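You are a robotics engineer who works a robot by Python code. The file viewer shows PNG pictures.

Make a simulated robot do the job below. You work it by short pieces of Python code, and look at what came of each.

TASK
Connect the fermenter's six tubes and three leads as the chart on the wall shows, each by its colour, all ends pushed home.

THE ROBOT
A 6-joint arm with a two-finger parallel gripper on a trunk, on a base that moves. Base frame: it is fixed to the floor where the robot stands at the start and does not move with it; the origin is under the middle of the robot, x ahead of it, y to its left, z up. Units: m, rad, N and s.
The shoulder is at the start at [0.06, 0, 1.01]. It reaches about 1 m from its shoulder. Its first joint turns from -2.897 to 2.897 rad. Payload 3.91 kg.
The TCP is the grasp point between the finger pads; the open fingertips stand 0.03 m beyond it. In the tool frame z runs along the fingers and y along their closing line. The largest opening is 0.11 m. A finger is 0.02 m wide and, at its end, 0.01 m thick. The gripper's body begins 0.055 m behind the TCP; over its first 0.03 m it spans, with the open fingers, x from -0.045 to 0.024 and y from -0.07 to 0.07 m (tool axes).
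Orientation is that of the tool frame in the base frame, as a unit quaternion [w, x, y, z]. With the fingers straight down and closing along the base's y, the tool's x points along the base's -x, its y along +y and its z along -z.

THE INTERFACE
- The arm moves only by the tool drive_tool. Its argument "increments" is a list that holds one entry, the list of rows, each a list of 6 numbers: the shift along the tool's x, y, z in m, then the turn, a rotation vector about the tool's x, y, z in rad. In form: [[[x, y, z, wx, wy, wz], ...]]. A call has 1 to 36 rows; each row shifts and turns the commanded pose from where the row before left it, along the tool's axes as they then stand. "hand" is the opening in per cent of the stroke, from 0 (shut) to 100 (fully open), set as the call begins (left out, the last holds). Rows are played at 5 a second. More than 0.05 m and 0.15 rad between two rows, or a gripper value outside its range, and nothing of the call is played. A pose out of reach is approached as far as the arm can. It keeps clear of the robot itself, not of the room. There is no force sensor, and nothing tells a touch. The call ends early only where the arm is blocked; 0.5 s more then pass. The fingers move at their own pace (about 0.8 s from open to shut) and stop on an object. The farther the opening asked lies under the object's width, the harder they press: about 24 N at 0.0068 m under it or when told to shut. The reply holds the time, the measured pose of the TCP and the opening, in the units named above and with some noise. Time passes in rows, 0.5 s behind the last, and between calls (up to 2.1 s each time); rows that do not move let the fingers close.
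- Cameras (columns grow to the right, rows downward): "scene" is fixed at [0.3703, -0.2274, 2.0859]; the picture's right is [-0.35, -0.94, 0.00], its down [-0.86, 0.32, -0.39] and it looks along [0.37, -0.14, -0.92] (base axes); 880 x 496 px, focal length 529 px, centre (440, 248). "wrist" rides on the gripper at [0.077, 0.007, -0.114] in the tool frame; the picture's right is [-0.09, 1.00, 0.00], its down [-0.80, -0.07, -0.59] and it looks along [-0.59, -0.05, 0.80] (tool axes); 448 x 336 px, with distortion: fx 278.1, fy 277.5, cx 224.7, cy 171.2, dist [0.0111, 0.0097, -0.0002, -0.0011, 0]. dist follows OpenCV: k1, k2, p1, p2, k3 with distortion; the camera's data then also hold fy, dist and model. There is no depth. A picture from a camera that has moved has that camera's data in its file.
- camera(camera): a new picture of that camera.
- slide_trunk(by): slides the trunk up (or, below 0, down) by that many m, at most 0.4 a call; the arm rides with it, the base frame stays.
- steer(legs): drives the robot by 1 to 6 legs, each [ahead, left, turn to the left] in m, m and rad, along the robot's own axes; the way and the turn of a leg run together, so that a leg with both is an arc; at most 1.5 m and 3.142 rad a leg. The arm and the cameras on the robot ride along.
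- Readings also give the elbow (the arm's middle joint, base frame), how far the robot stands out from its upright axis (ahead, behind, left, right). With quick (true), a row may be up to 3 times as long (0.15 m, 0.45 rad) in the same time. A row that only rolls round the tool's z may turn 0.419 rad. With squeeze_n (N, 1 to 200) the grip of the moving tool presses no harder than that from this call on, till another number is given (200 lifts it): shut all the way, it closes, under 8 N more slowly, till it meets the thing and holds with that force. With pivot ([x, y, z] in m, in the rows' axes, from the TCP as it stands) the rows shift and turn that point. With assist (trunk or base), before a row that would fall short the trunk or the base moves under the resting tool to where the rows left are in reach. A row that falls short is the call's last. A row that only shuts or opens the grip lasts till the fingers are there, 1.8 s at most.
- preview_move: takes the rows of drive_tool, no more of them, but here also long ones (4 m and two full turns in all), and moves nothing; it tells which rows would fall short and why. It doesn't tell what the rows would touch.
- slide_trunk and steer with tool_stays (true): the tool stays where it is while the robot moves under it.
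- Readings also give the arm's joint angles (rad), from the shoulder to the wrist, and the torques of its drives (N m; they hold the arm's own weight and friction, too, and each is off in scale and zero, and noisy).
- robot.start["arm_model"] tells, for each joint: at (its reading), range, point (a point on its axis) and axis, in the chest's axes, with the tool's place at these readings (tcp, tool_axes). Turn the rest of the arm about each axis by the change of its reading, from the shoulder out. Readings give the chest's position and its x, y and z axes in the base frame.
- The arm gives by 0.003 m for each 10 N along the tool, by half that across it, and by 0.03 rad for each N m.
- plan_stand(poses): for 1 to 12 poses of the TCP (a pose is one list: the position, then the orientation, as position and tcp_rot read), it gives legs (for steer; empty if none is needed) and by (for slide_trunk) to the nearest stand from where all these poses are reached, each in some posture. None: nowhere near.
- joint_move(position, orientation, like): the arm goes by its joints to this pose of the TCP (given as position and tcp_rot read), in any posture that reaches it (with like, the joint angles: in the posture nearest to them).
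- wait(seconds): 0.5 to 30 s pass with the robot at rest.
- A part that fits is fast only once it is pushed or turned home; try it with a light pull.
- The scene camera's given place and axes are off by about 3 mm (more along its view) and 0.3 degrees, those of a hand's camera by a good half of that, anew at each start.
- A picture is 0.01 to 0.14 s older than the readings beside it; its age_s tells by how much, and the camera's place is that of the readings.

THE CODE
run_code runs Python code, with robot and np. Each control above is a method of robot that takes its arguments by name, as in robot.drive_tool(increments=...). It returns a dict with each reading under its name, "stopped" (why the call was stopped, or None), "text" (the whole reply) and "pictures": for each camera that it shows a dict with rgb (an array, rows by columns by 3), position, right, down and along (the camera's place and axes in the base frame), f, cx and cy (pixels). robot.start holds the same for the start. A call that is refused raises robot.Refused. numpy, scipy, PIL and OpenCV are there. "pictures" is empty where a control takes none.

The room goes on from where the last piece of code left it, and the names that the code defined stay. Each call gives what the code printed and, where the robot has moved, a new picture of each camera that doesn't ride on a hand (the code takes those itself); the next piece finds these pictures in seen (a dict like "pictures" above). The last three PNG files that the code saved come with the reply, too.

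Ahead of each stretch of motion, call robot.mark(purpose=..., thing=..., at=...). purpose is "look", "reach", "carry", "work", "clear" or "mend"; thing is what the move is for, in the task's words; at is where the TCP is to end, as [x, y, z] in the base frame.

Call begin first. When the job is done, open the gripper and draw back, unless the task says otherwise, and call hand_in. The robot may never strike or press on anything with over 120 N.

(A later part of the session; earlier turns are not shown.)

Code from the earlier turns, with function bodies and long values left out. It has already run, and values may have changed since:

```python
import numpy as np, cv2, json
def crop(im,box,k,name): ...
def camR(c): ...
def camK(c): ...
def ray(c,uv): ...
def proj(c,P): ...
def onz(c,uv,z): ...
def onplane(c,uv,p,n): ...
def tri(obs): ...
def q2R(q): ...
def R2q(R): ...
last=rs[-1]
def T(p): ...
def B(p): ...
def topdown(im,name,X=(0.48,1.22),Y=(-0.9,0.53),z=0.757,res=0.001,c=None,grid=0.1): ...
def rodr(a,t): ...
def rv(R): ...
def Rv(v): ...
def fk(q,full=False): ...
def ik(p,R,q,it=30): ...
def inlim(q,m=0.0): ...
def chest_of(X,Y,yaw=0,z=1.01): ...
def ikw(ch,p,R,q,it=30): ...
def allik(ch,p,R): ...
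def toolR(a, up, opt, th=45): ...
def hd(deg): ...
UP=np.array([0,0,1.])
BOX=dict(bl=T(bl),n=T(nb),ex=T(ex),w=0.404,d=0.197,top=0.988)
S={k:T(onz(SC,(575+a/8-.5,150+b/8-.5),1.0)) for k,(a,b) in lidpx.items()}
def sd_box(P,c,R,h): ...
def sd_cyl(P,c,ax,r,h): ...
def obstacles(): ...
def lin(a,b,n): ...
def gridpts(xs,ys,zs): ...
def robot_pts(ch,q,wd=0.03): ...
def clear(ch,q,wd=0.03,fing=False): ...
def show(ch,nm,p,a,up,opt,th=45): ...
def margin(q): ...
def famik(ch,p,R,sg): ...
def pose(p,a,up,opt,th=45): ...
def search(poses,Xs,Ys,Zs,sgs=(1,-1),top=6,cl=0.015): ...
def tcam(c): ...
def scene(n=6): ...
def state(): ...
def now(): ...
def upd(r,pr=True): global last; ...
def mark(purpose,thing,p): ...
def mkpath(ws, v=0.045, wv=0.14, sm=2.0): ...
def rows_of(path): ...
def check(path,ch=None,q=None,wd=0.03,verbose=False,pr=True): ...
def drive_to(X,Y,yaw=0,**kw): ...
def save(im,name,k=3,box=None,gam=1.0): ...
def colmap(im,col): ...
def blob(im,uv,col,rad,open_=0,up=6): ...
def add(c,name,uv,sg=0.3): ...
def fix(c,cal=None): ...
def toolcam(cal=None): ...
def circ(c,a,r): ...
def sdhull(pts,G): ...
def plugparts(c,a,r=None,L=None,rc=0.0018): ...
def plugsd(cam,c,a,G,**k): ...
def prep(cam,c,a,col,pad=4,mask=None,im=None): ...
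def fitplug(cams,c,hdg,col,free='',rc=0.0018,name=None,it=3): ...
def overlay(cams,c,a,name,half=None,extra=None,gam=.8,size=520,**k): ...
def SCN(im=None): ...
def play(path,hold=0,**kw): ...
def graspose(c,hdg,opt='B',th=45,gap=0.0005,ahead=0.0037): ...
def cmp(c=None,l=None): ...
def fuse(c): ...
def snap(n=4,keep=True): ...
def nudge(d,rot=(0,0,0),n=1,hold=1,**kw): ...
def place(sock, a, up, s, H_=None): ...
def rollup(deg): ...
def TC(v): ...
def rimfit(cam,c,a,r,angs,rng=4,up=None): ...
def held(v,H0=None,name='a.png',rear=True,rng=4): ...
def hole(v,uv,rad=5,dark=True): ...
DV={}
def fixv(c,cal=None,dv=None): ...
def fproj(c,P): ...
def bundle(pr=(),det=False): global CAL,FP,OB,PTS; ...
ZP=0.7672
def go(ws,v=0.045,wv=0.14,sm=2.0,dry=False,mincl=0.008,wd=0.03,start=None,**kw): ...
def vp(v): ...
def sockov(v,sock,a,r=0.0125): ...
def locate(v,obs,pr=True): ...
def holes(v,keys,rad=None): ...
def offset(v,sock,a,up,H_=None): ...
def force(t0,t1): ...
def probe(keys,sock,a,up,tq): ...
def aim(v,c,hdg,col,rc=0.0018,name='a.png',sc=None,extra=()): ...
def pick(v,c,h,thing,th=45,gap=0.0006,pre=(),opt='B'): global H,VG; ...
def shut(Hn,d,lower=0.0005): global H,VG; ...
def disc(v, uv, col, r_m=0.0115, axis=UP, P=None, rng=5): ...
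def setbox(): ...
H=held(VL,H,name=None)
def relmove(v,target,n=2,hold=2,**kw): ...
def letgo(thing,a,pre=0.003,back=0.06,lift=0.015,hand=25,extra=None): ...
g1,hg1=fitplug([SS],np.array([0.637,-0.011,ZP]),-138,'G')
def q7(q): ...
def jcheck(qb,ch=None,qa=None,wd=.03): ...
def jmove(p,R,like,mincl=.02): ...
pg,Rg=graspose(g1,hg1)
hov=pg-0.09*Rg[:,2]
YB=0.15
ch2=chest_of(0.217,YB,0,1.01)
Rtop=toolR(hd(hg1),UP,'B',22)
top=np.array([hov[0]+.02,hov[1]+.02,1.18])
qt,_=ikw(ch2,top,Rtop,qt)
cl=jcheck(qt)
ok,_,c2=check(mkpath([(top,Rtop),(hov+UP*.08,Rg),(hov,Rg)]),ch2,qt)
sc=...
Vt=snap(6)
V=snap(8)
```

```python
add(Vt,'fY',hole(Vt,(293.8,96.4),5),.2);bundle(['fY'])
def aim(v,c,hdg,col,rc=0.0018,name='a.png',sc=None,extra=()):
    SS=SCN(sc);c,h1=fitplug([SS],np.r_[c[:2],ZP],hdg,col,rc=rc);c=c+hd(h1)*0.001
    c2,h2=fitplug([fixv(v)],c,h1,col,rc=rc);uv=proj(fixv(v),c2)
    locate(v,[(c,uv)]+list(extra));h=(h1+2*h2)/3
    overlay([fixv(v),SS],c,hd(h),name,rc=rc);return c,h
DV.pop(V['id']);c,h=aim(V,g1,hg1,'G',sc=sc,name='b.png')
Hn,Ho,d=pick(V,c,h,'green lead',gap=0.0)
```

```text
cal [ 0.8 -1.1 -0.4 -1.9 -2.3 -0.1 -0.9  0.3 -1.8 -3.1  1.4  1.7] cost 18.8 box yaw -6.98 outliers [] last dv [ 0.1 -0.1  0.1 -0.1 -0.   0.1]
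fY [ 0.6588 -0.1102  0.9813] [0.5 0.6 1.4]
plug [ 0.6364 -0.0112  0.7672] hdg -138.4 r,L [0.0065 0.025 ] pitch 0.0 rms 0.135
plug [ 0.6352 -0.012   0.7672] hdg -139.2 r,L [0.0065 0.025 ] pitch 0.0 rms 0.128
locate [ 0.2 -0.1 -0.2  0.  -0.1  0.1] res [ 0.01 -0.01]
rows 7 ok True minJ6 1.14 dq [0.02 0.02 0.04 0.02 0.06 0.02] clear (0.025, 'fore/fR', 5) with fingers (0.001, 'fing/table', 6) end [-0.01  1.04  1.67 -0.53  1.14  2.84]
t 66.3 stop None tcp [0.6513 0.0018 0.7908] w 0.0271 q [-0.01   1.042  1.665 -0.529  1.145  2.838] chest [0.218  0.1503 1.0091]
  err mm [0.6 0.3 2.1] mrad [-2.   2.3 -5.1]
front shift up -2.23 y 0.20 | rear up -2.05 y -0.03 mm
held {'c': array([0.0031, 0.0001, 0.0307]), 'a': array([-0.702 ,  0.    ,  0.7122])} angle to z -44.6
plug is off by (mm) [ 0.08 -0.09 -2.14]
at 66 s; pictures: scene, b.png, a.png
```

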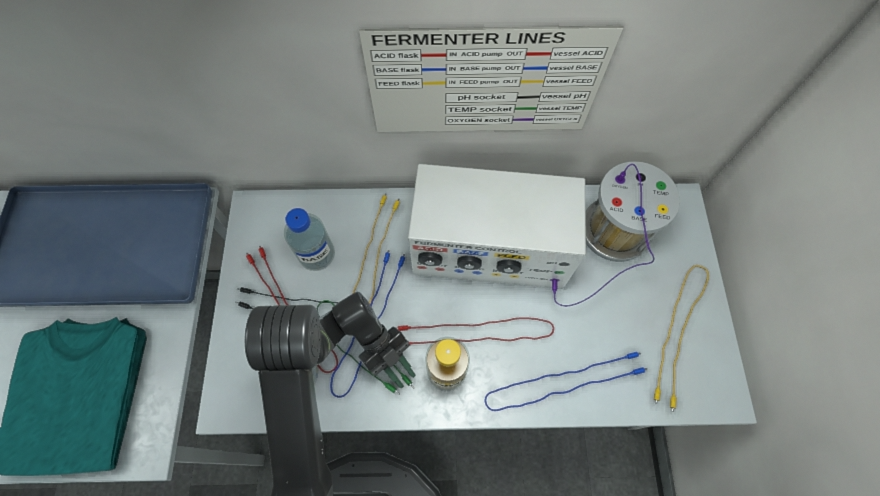

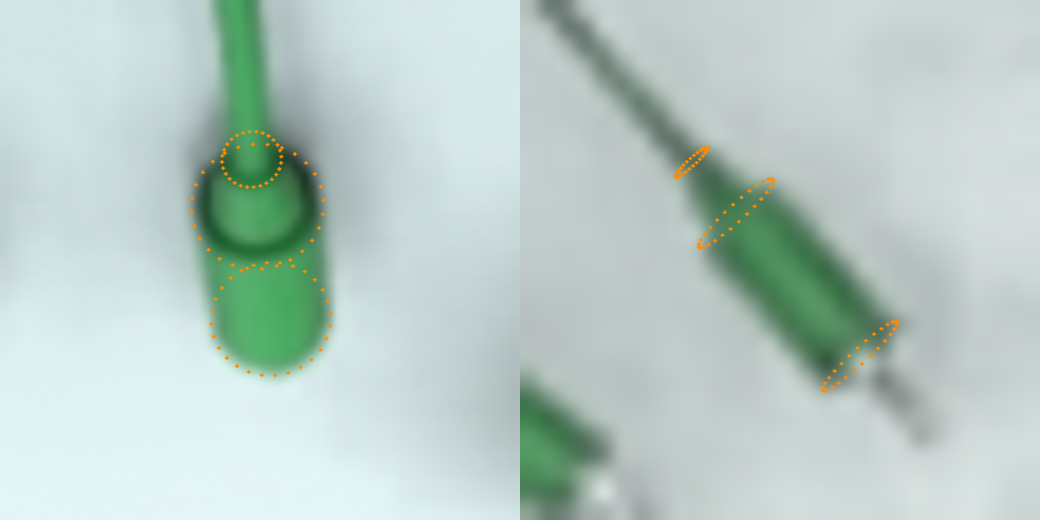

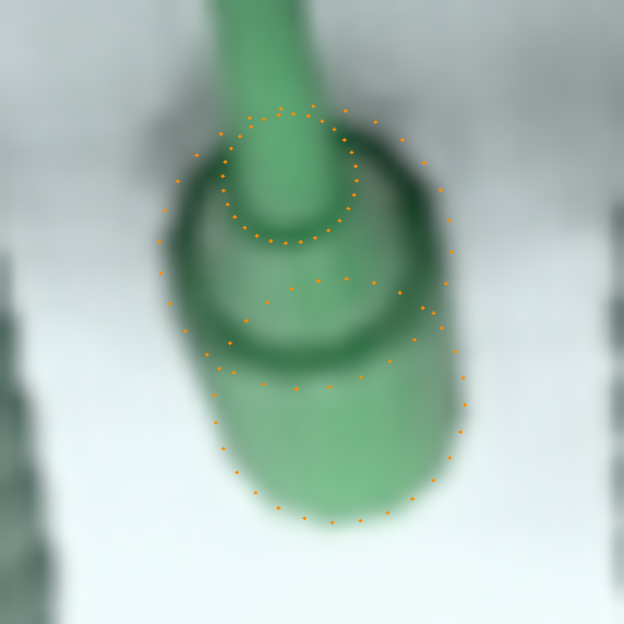

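```python
def shut(Hn,d,lower=0.0):
    global H,VG
    d=np.array(d)-UP*lower
    if np.linalg.norm(d)>0.0006: nudge(d,hold=1)
    nudge([0,0,0],hold=3,hand=0)
    VG=snap(6);H=held(VG,Hn,name='b.png',rng=5);return H
tq=last['joint torques'];shut(Hn,d);print(force(tq,last['joint torques']))
save(scene(),'a.png',8,(230,250,470,430))
```

```text
t 66.9 stop None tcp [0.6496 0.0019 0.7881] w 0.0271 q [-0.01   1.047  1.665 -0.531  1.14   2.841] chest [0.2181 0.1502 1.0091]
t 68.5 stop None tcp [0.6502 0.0018 0.7882] w 0.0124 q [-0.01   1.047  1.663 -0.529  1.143  2.84 ] chest [0.218  0.1503 1.0091]
front shift up 0.19 y -0.01 | rear up 0.16 y -0.12 mm
held {'c': array([ 0.0015, -0.    ,  0.0291]), 'a': array([-0.7081,  0.    ,  0.7061])} angle to z -45.1
[ 0.7811  0.0814 -1.0247]
at 69 s; pictures: scene, b.png, a.png
```

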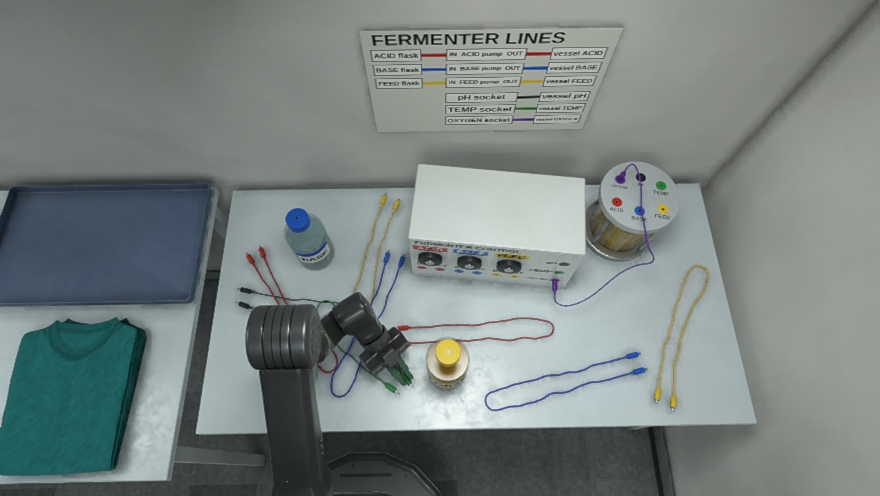

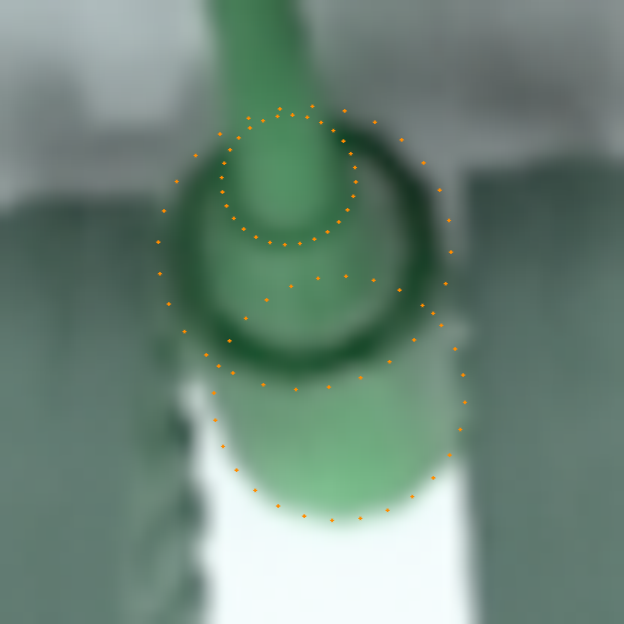

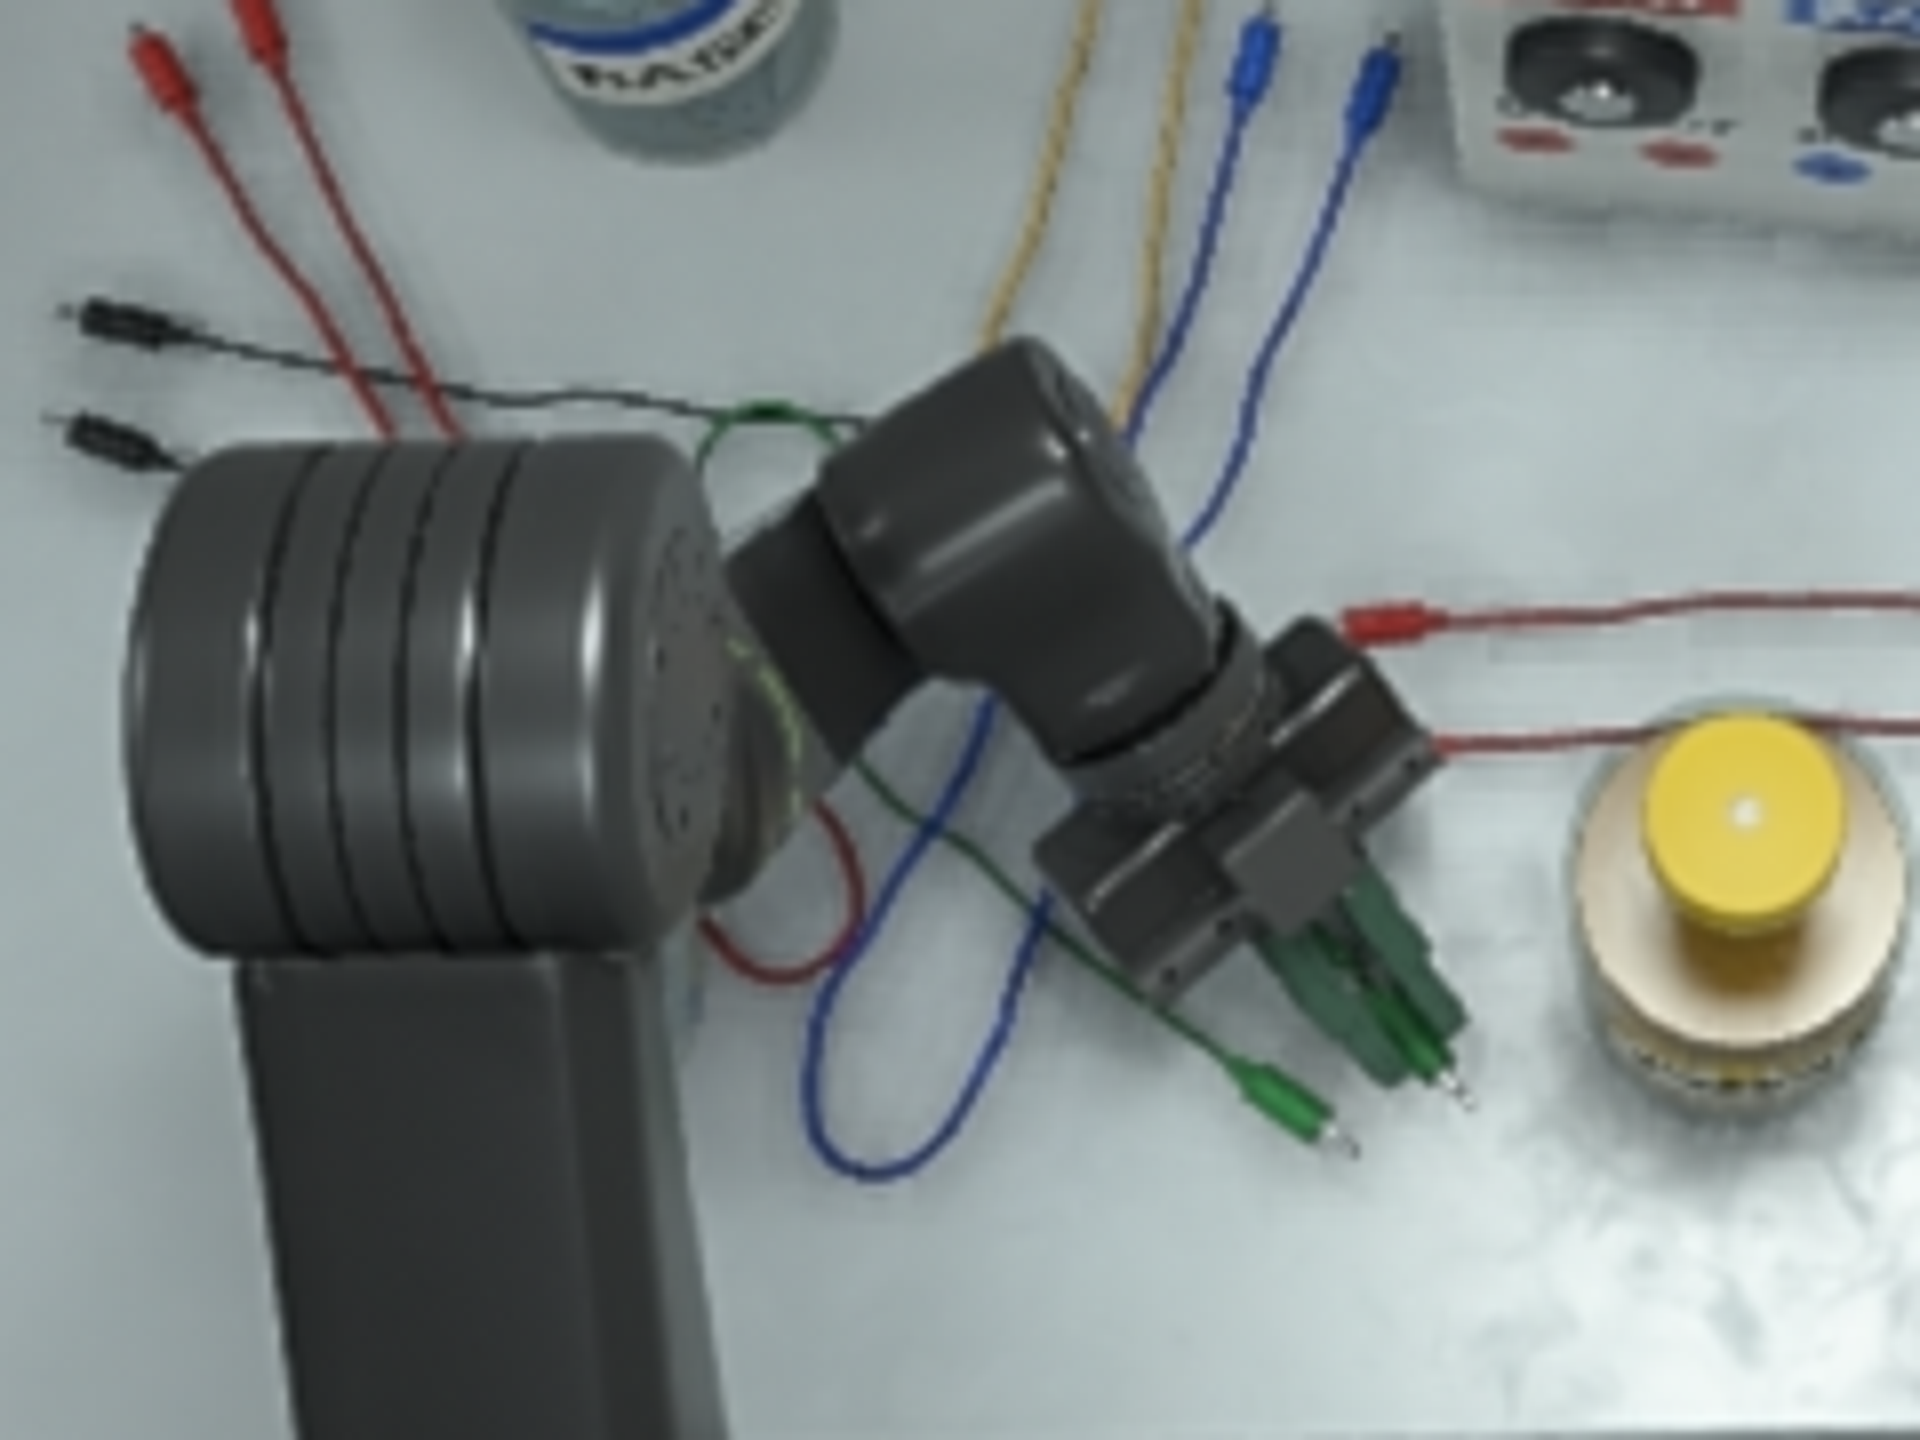

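```python
p_,R_=now()
ws=[(p_+UP*.04+hd(h)*.01,R_,.02),(np.array([0.635,-0.01,1.03]),toolR(hd(-115),UP,'B',40)),(np.array([0.68,0.0,1.25]),toolR(hd(-60),UP,'B',38)),(np.array([0.80,0.03,1.41]),toolR(hd(-7),UP,'B',40))]
path=go(ws,v=.03,wv=.11,sm=3,wd=.012,dry=True);ok,qs,cl=check(path,wd=.012,pr=False);print(qs[::3].round(2))
```

```text
rows 29 ok True minJ6 1.14 dq [0.02 0.08 0.1  0.09 0.05 0.15] clear (0.026, 'fore/fR', 0) with fingers (0.004, 'fing/table', 0) end [ 0.09  0.25  0.82 -0.02  1.37  0.02]
[[-0.01  1.05  1.66 -0.53  1.14  2.84]
 [-0.    0.97  1.69 -0.53  1.18  2.81]
 [-0.01  0.76  1.77 -0.58  1.22  2.66]
 [-0.03  0.53  1.81 -0.62  1.29  2.44]
 [-0.05  0.34  1.79 -0.68  1.32  2.15]
 [-0.07  0.2   1.73 -0.71  1.29  1.79]
 [-0.05  0.09  1.61 -0.66  1.25  1.37]
 [-0.03  0.07  1.43 -0.53  1.21  0.94]
 [ 0.02  0.12  1.19 -0.32  1.21  0.5 ]
 [ 0.08  0.22  0.9  -0.07  1.33  0.11]]
at 69 s; pictures: none, as the robot has not moved
```

```python
mark('carry','green lead to the TEMP socket',ws[-1][0])
go(ws,v=.03,wv=.11,sm=3,wd=.012,hold=2)
V=snap(6);save(V['rgb'],'a.png',2);H2=held(V,name=None)
save(scene(),'b.png',5,(210,150,500,440))
```

```text
rows 29 ok True minJ6 1.14 dq [0.02 0.08 0.1  0.09 0.05 0.15] clear (0.026, 'fore/fR', 0) with fingers (0.004, 'fing/table', 0) end [ 0.09  0.25  0.82 -0.02  1.37  0.02]
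t 74.8 stop None tcp [0.7969 0.0285 1.4099] w 0.0124 q [ 0.101  0.243  0.834 -0.009  1.356  0.017] chest [0.2175 0.1499 1.009 ]
  err mm [-3.8 -1.9  0.2] mrad [ 2.  -8.8  0.8]
front shift up 0.61 y -0.46 | rear up -0.11 y -0.09 mm
held {'c': array([ 0.0013, -0.0003,  0.0289]), 'a': array([-0.7282,  0.    ,  0.6854])} angle to z -46.7
at 76 s; pictures: scene, a.png, b.png
```

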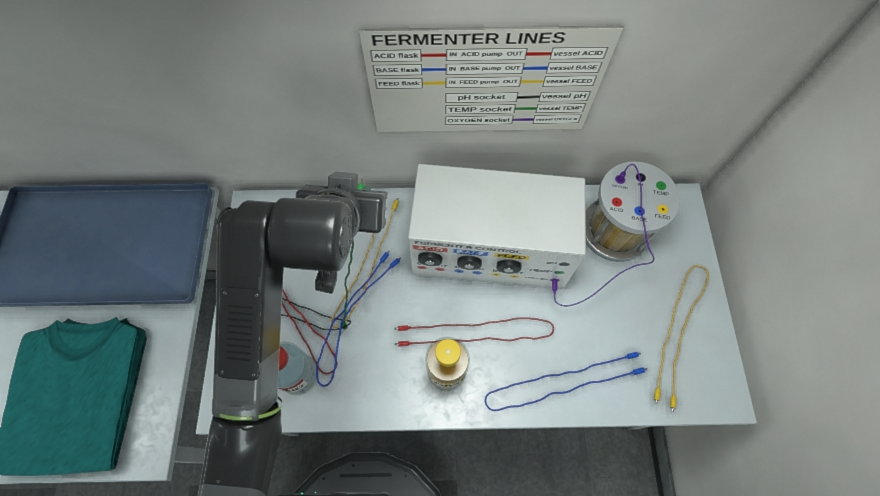

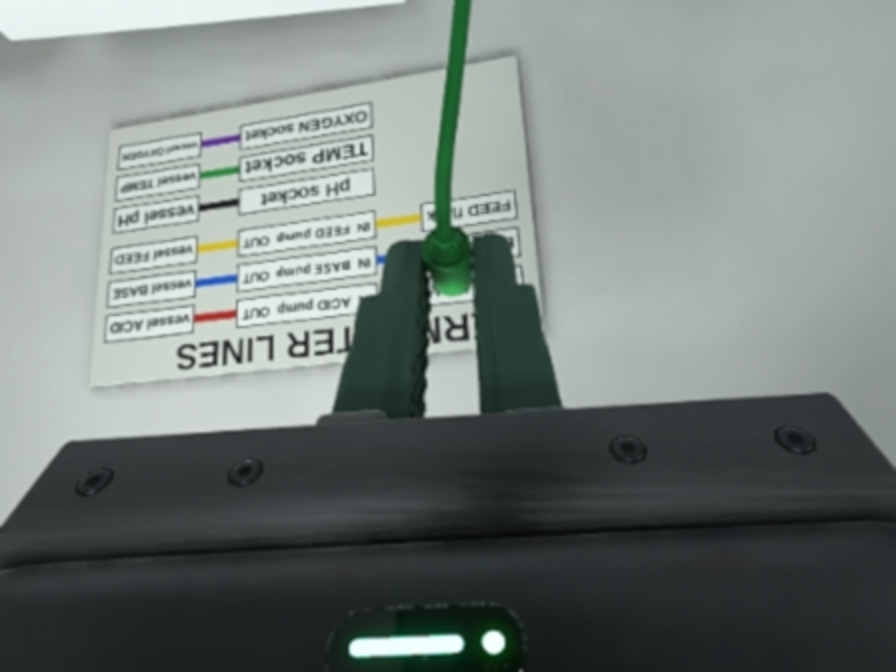

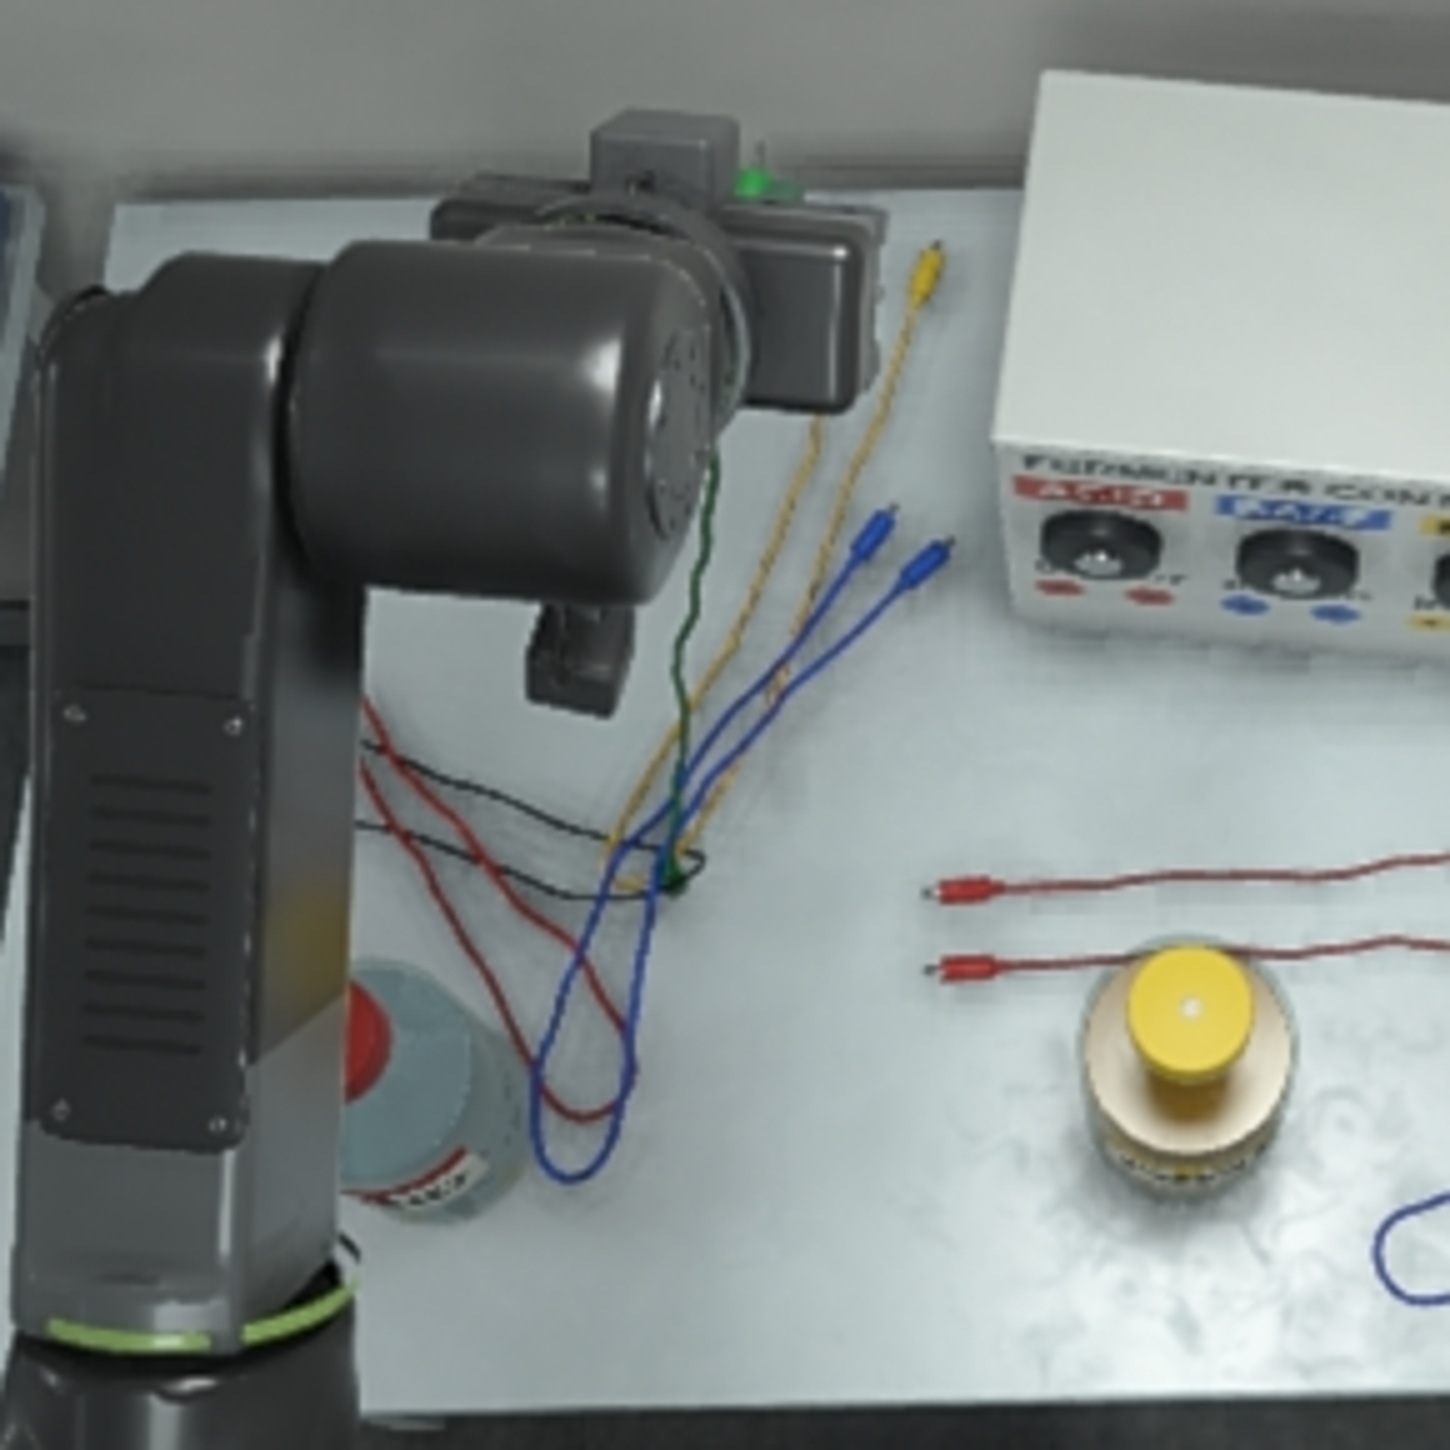

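```python
s1=scene(8);upd(robot.wait(seconds=0.5),False);s2=scene(8)
o=np.concatenate([s1[275:365,305:385],s2[275:365,305:385]],1);save(o,'a.png',11,gam=.8)
```

```text
at 76 s; pictures: scene, a.png
```

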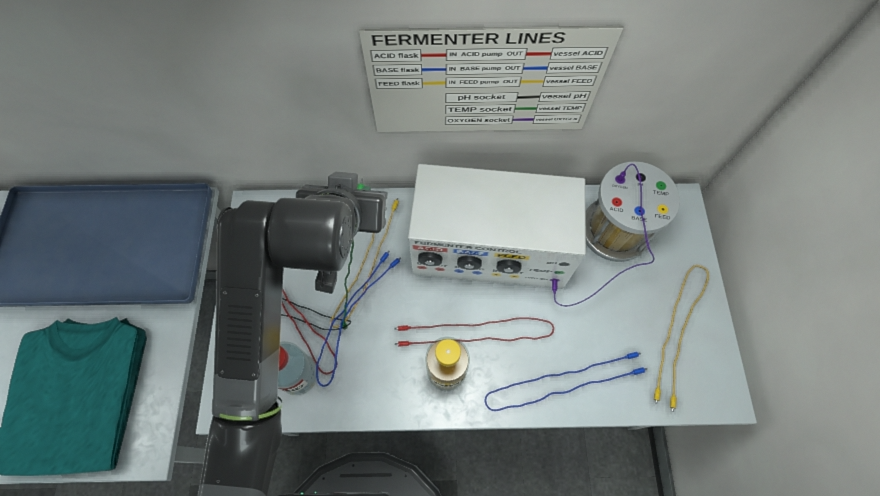

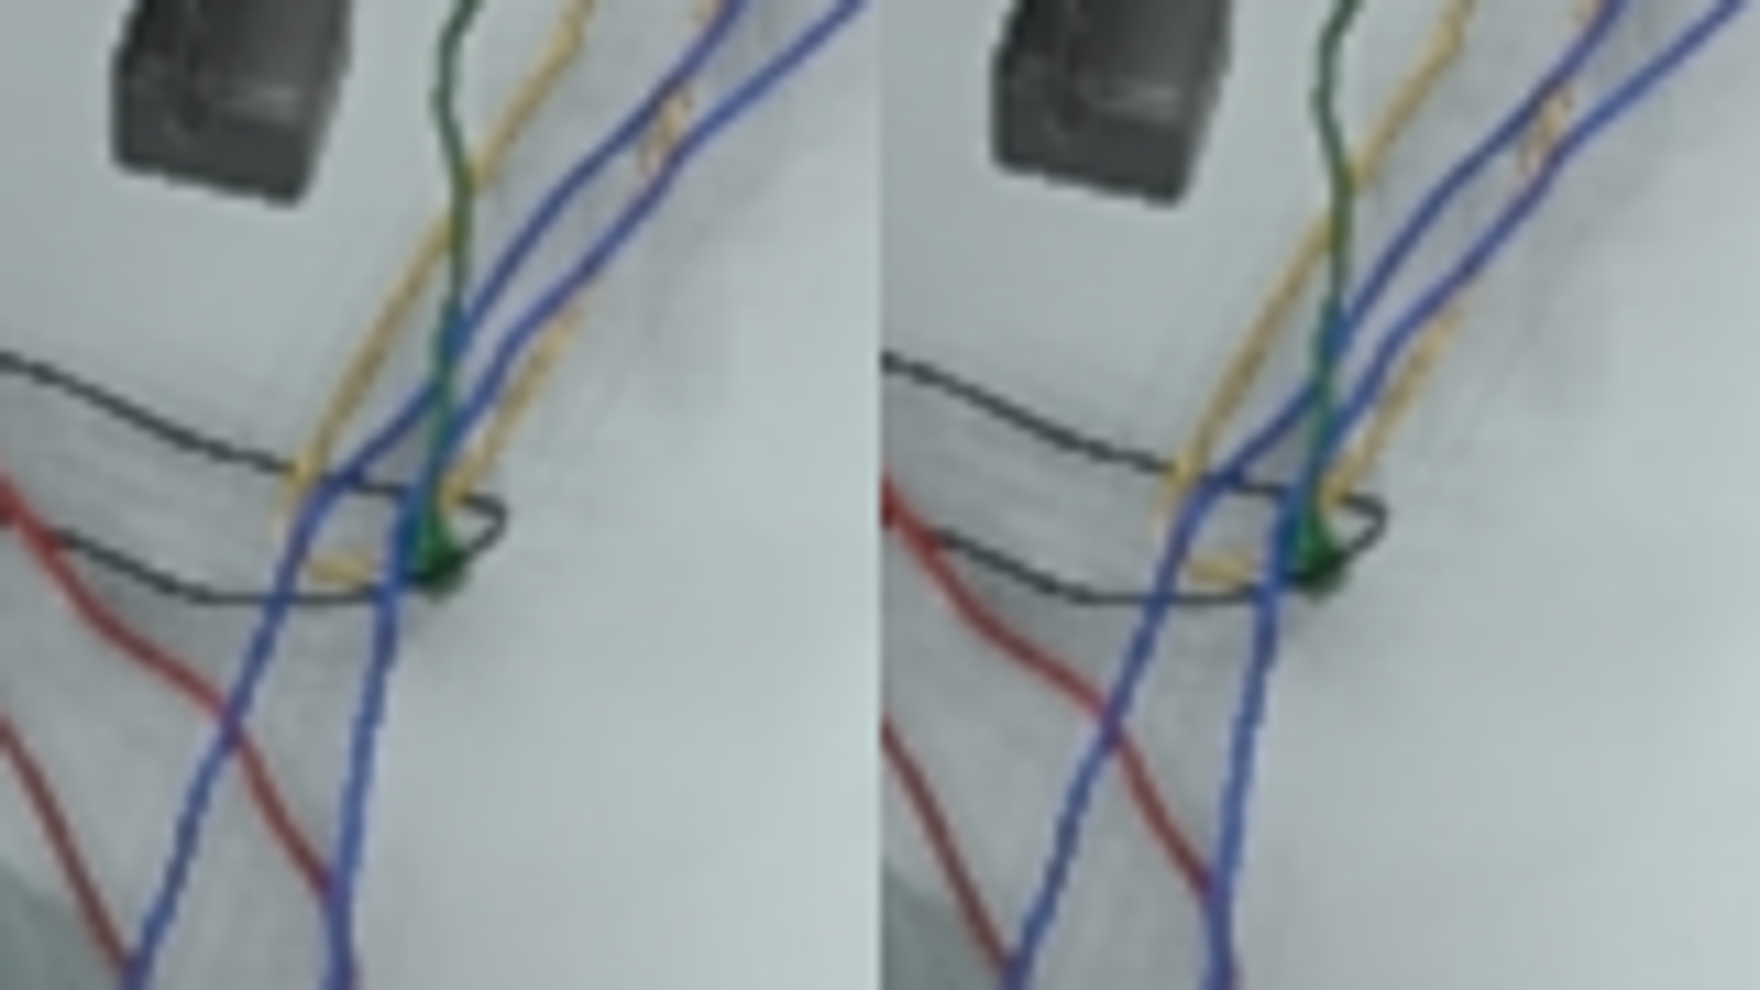

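```python
p_,R_=now();tg=(np.array([0.80,0.02,1.47]),toolR(hd(-7),UP,'B',42))
mark('carry','green lead to the TEMP socket',tg[0])
go([tg],v=.02,wd=.012,hold=3)
s1=scene(4);save(s1,'b.png',5,(210,150,500,440))
```

```text
rows 6 ok True minJ6 1.36 dq [0.   0.02 0.07 0.   0.04 0.  ] clear (0.285, 'upper/fR', 0) with fingers (0.285, 'upper/fR', 0) end [ 0.12  0.32  0.57 -0.    1.52  0.  ]
t 78.1 stop None tcp [0.8008 0.0187 1.4706] w 0.0124 q [0.119 0.321 0.56  0.    1.532 0.   ] chest [0.2176 0.1498 1.009 ]
  err mm [ 0.2 -1.4  1.3] mrad [ 1.1  7.3 -1. ]
at 80 s; pictures: scene, b.png
```

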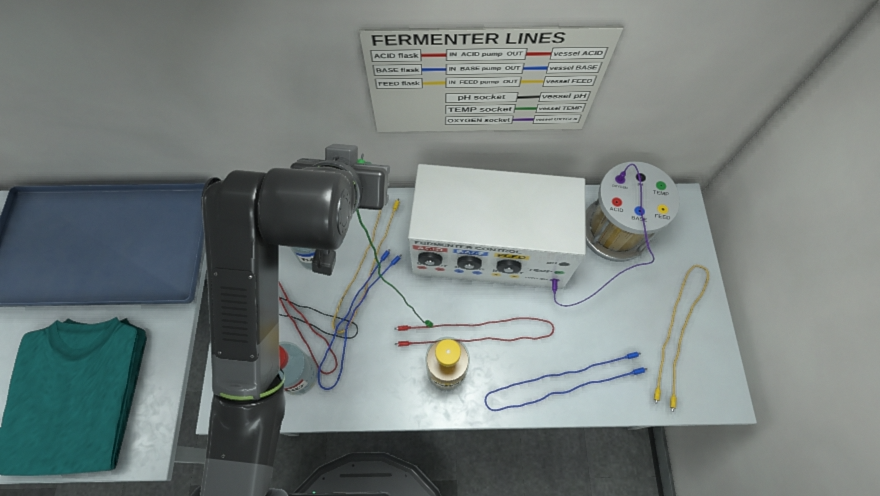

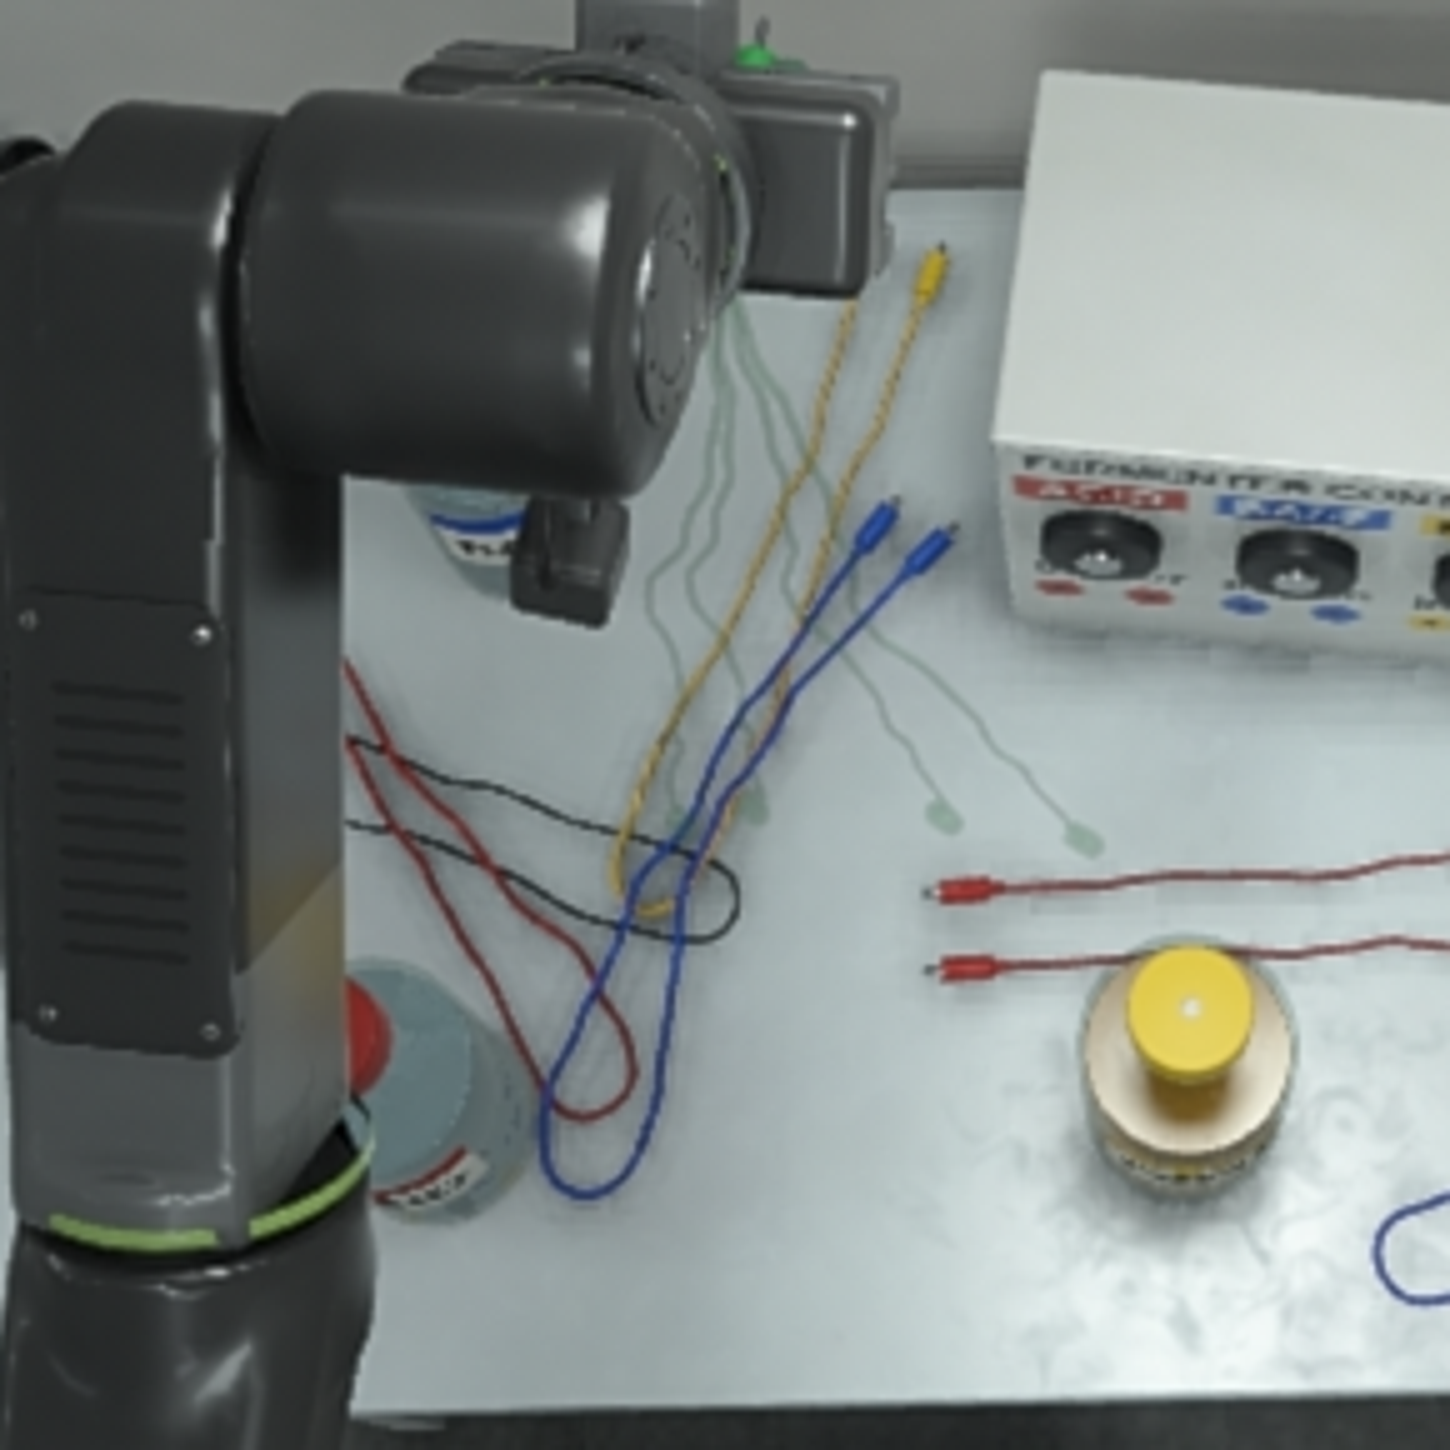

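```python
mark('carry','green lead to the TEMP socket',[0.80,-0.33,1.47])
drive_to(0.217,-0.2)
ims=[scene(1) for i in range(5)];save(np.min(ims,0),'b.png',5,(440,150,730,440))
```

```text
t 82.2 stop None tcp [ 0.7981 -0.3277  1.4707] w 0.0124 q [0.119 0.321 0.56  0.    1.532 0.   ] chest [ 0.216  -0.1972  1.0104]
at 84 s; pictures: scene, b.png
```

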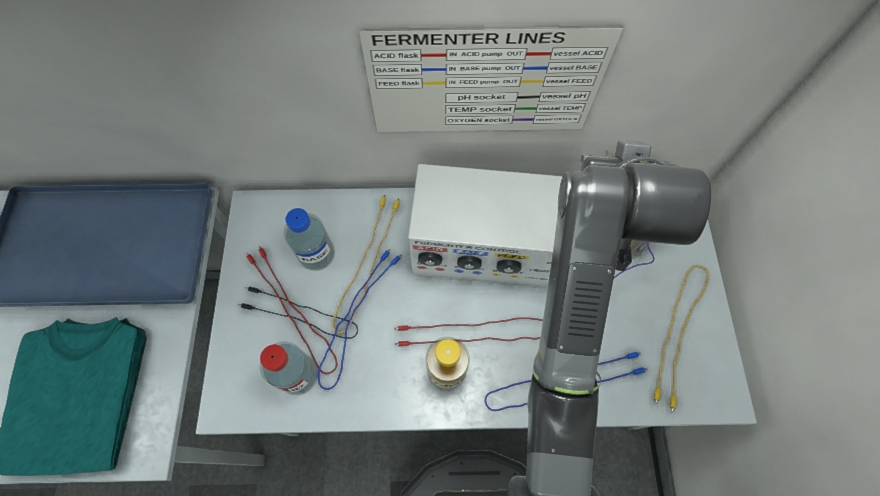

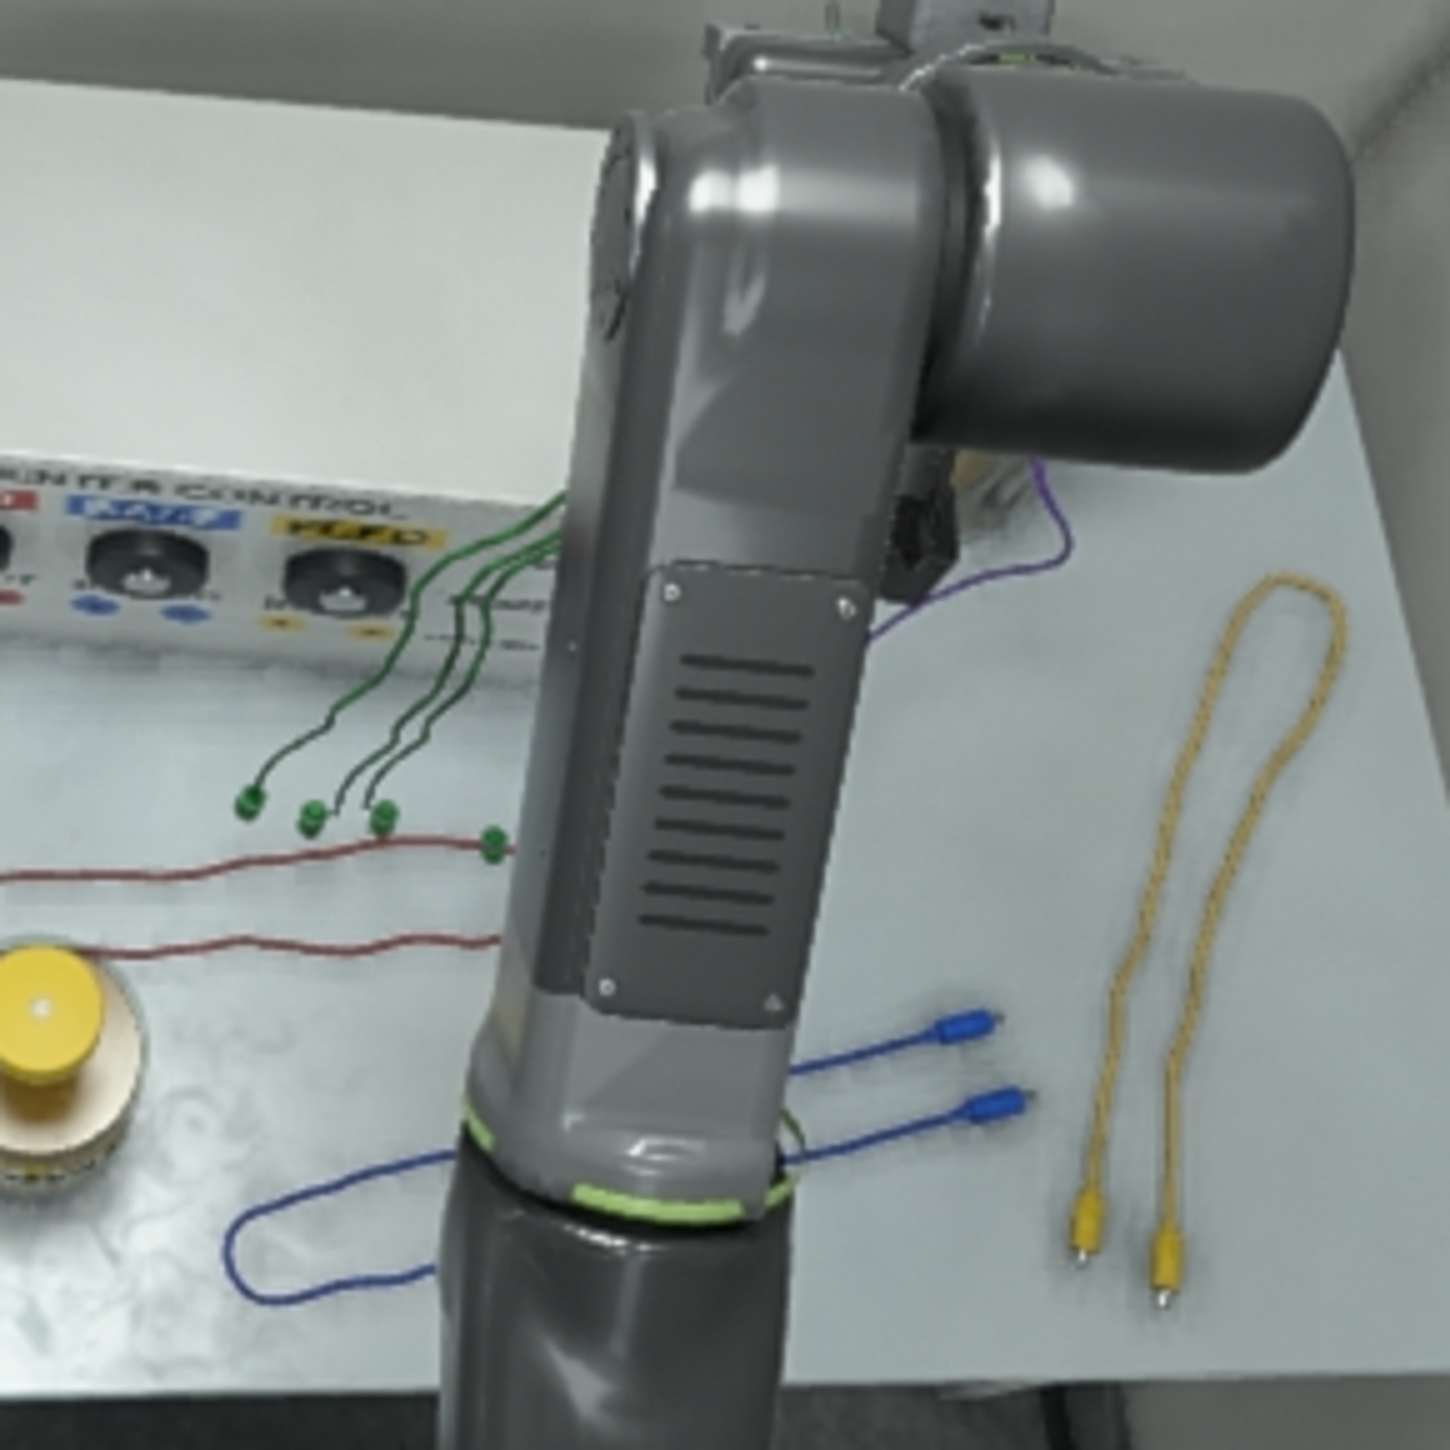

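```python
n=BOX['n'];UPR=rollup(-17);via=place(S['TEMP']+UPR*.045,n,UPR,0.07)
Rl=toolR(hd(5),UP,'B',42)
ws=[(np.array([0.712,-0.31,1.43]),Rl,0.0125),(np.array([0.712,-0.33,1.37]),Rl,0.015),(np.array([0.712,-0.42,1.31]),toolR(hd(15),UP,'B',42),0.025),(np.array([0.715,-0.52,1.19]),toolR(hd(30),UP,'B',42)),(np.array([0.725,-0.56,1.07]),toolR(hd(35),UP,'B',42)),(np.array([0.75,-0.49,0.98]),toolR(hd(20),rollup(-8),'B',45)),via]
path=go(ws,v=.03,wv=.11,sm=3,wd=.012,dry=True);ok,qs,cl=check(path,wd=.012,pr=False);print(qs[::3].round(2))
check(mkpath([via,place(S['TEMP'],n,UPR,0.034),place(S['TEMP'],n,UPR,0)],v=.02),state()[0],qs[-1],wd=.012);
```

```text
rows 38 ok True minJ6 0.52 dq [0.07 0.05 0.07 0.07 0.1  0.11] clear (0.109, 'body/box', 36) with fingers (0.074, 'fing/box', 35) end [ 0.52  0.59  1.67  1.23  0.52 -1.29]
[[ 0.12  0.32  0.56  0.    1.53  0.  ]
 [ 0.13  0.27  0.65  0.03  1.5  -0.04]
 [ 0.15  0.17  0.8   0.1   1.45 -0.13]
 [ 0.18  0.08  0.92  0.18  1.42 -0.22]
 [ 0.23  0.05  1.05  0.22  1.33 -0.29]
 [ 0.35  0.07  1.13  0.34  1.28 -0.48]
 [ 0.55  0.17  1.13  0.52  1.33 -0.8 ]
 [ 0.69  0.3   1.12  0.65  1.37 -1.12]
 [ 0.78  0.46  1.1   0.72  1.41 -1.38]
 [ 0.82  0.59  1.13  0.75  1.35 -1.55]
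 [ 0.77  0.64  1.28  0.83  1.15 -1.55]
 [ 0.68  0.63  1.48  0.99  0.87 -1.46]
 [ 0.55  0.59  1.64  1.18  0.59 -1.31]]
rows 7 ok True minJ6 0.46 dq [0.02 0.04 0.04 0.04 0.02 0.05] clear (0.039, 'body/box', 6) with fingers (0.004, 'fing/box', 6) end [ 0.44  0.76  1.51  1.27  0.46 -1.27]
at 86 s; pictures: none, as the robot has not moved
```

```python
mark('carry','green lead to the TEMP socket',via[0])
go(ws,v=.033,wv=.11,sm=3,wd=.012,hold=2)
V=snap(8);save(V['rgb'],'a.png',3);H2=held(V,name='c.png');sc=scene(4);save(sc,'b.png',5,(440,200,730,440))
```

```text
rows 36 ok True minJ6 0.52 dq [0.07 0.06 0.07 0.07 0.1  0.12] clear (0.109, 'body/box', 34) with fingers (0.074, 'fing/box', 33) end [ 0.52  0.59  1.67  1.23  0.52 -1.29]
t 95.7 stop None tcp [ 0.7672 -0.3908  0.9419] w 0.0124 q [ 0.513  0.588  1.669  1.243  0.515 -1.288] chest [ 0.2168 -0.1982  1.01  ]
  err mm [ 2.8  3.2 -1. ] mrad [ 2.7 -3.  -0.8]
front shift up 0.24 y -0.31 | rear up 0.16 y -0.11 mm
held {'c': array([ 0.0014, -0.0002,  0.0289]), 'a': array([-0.7102,  0.    ,  0.704 ])} angle to z -45.3
at 96 s; pictures: scene, a.png, c.png, b.png
```

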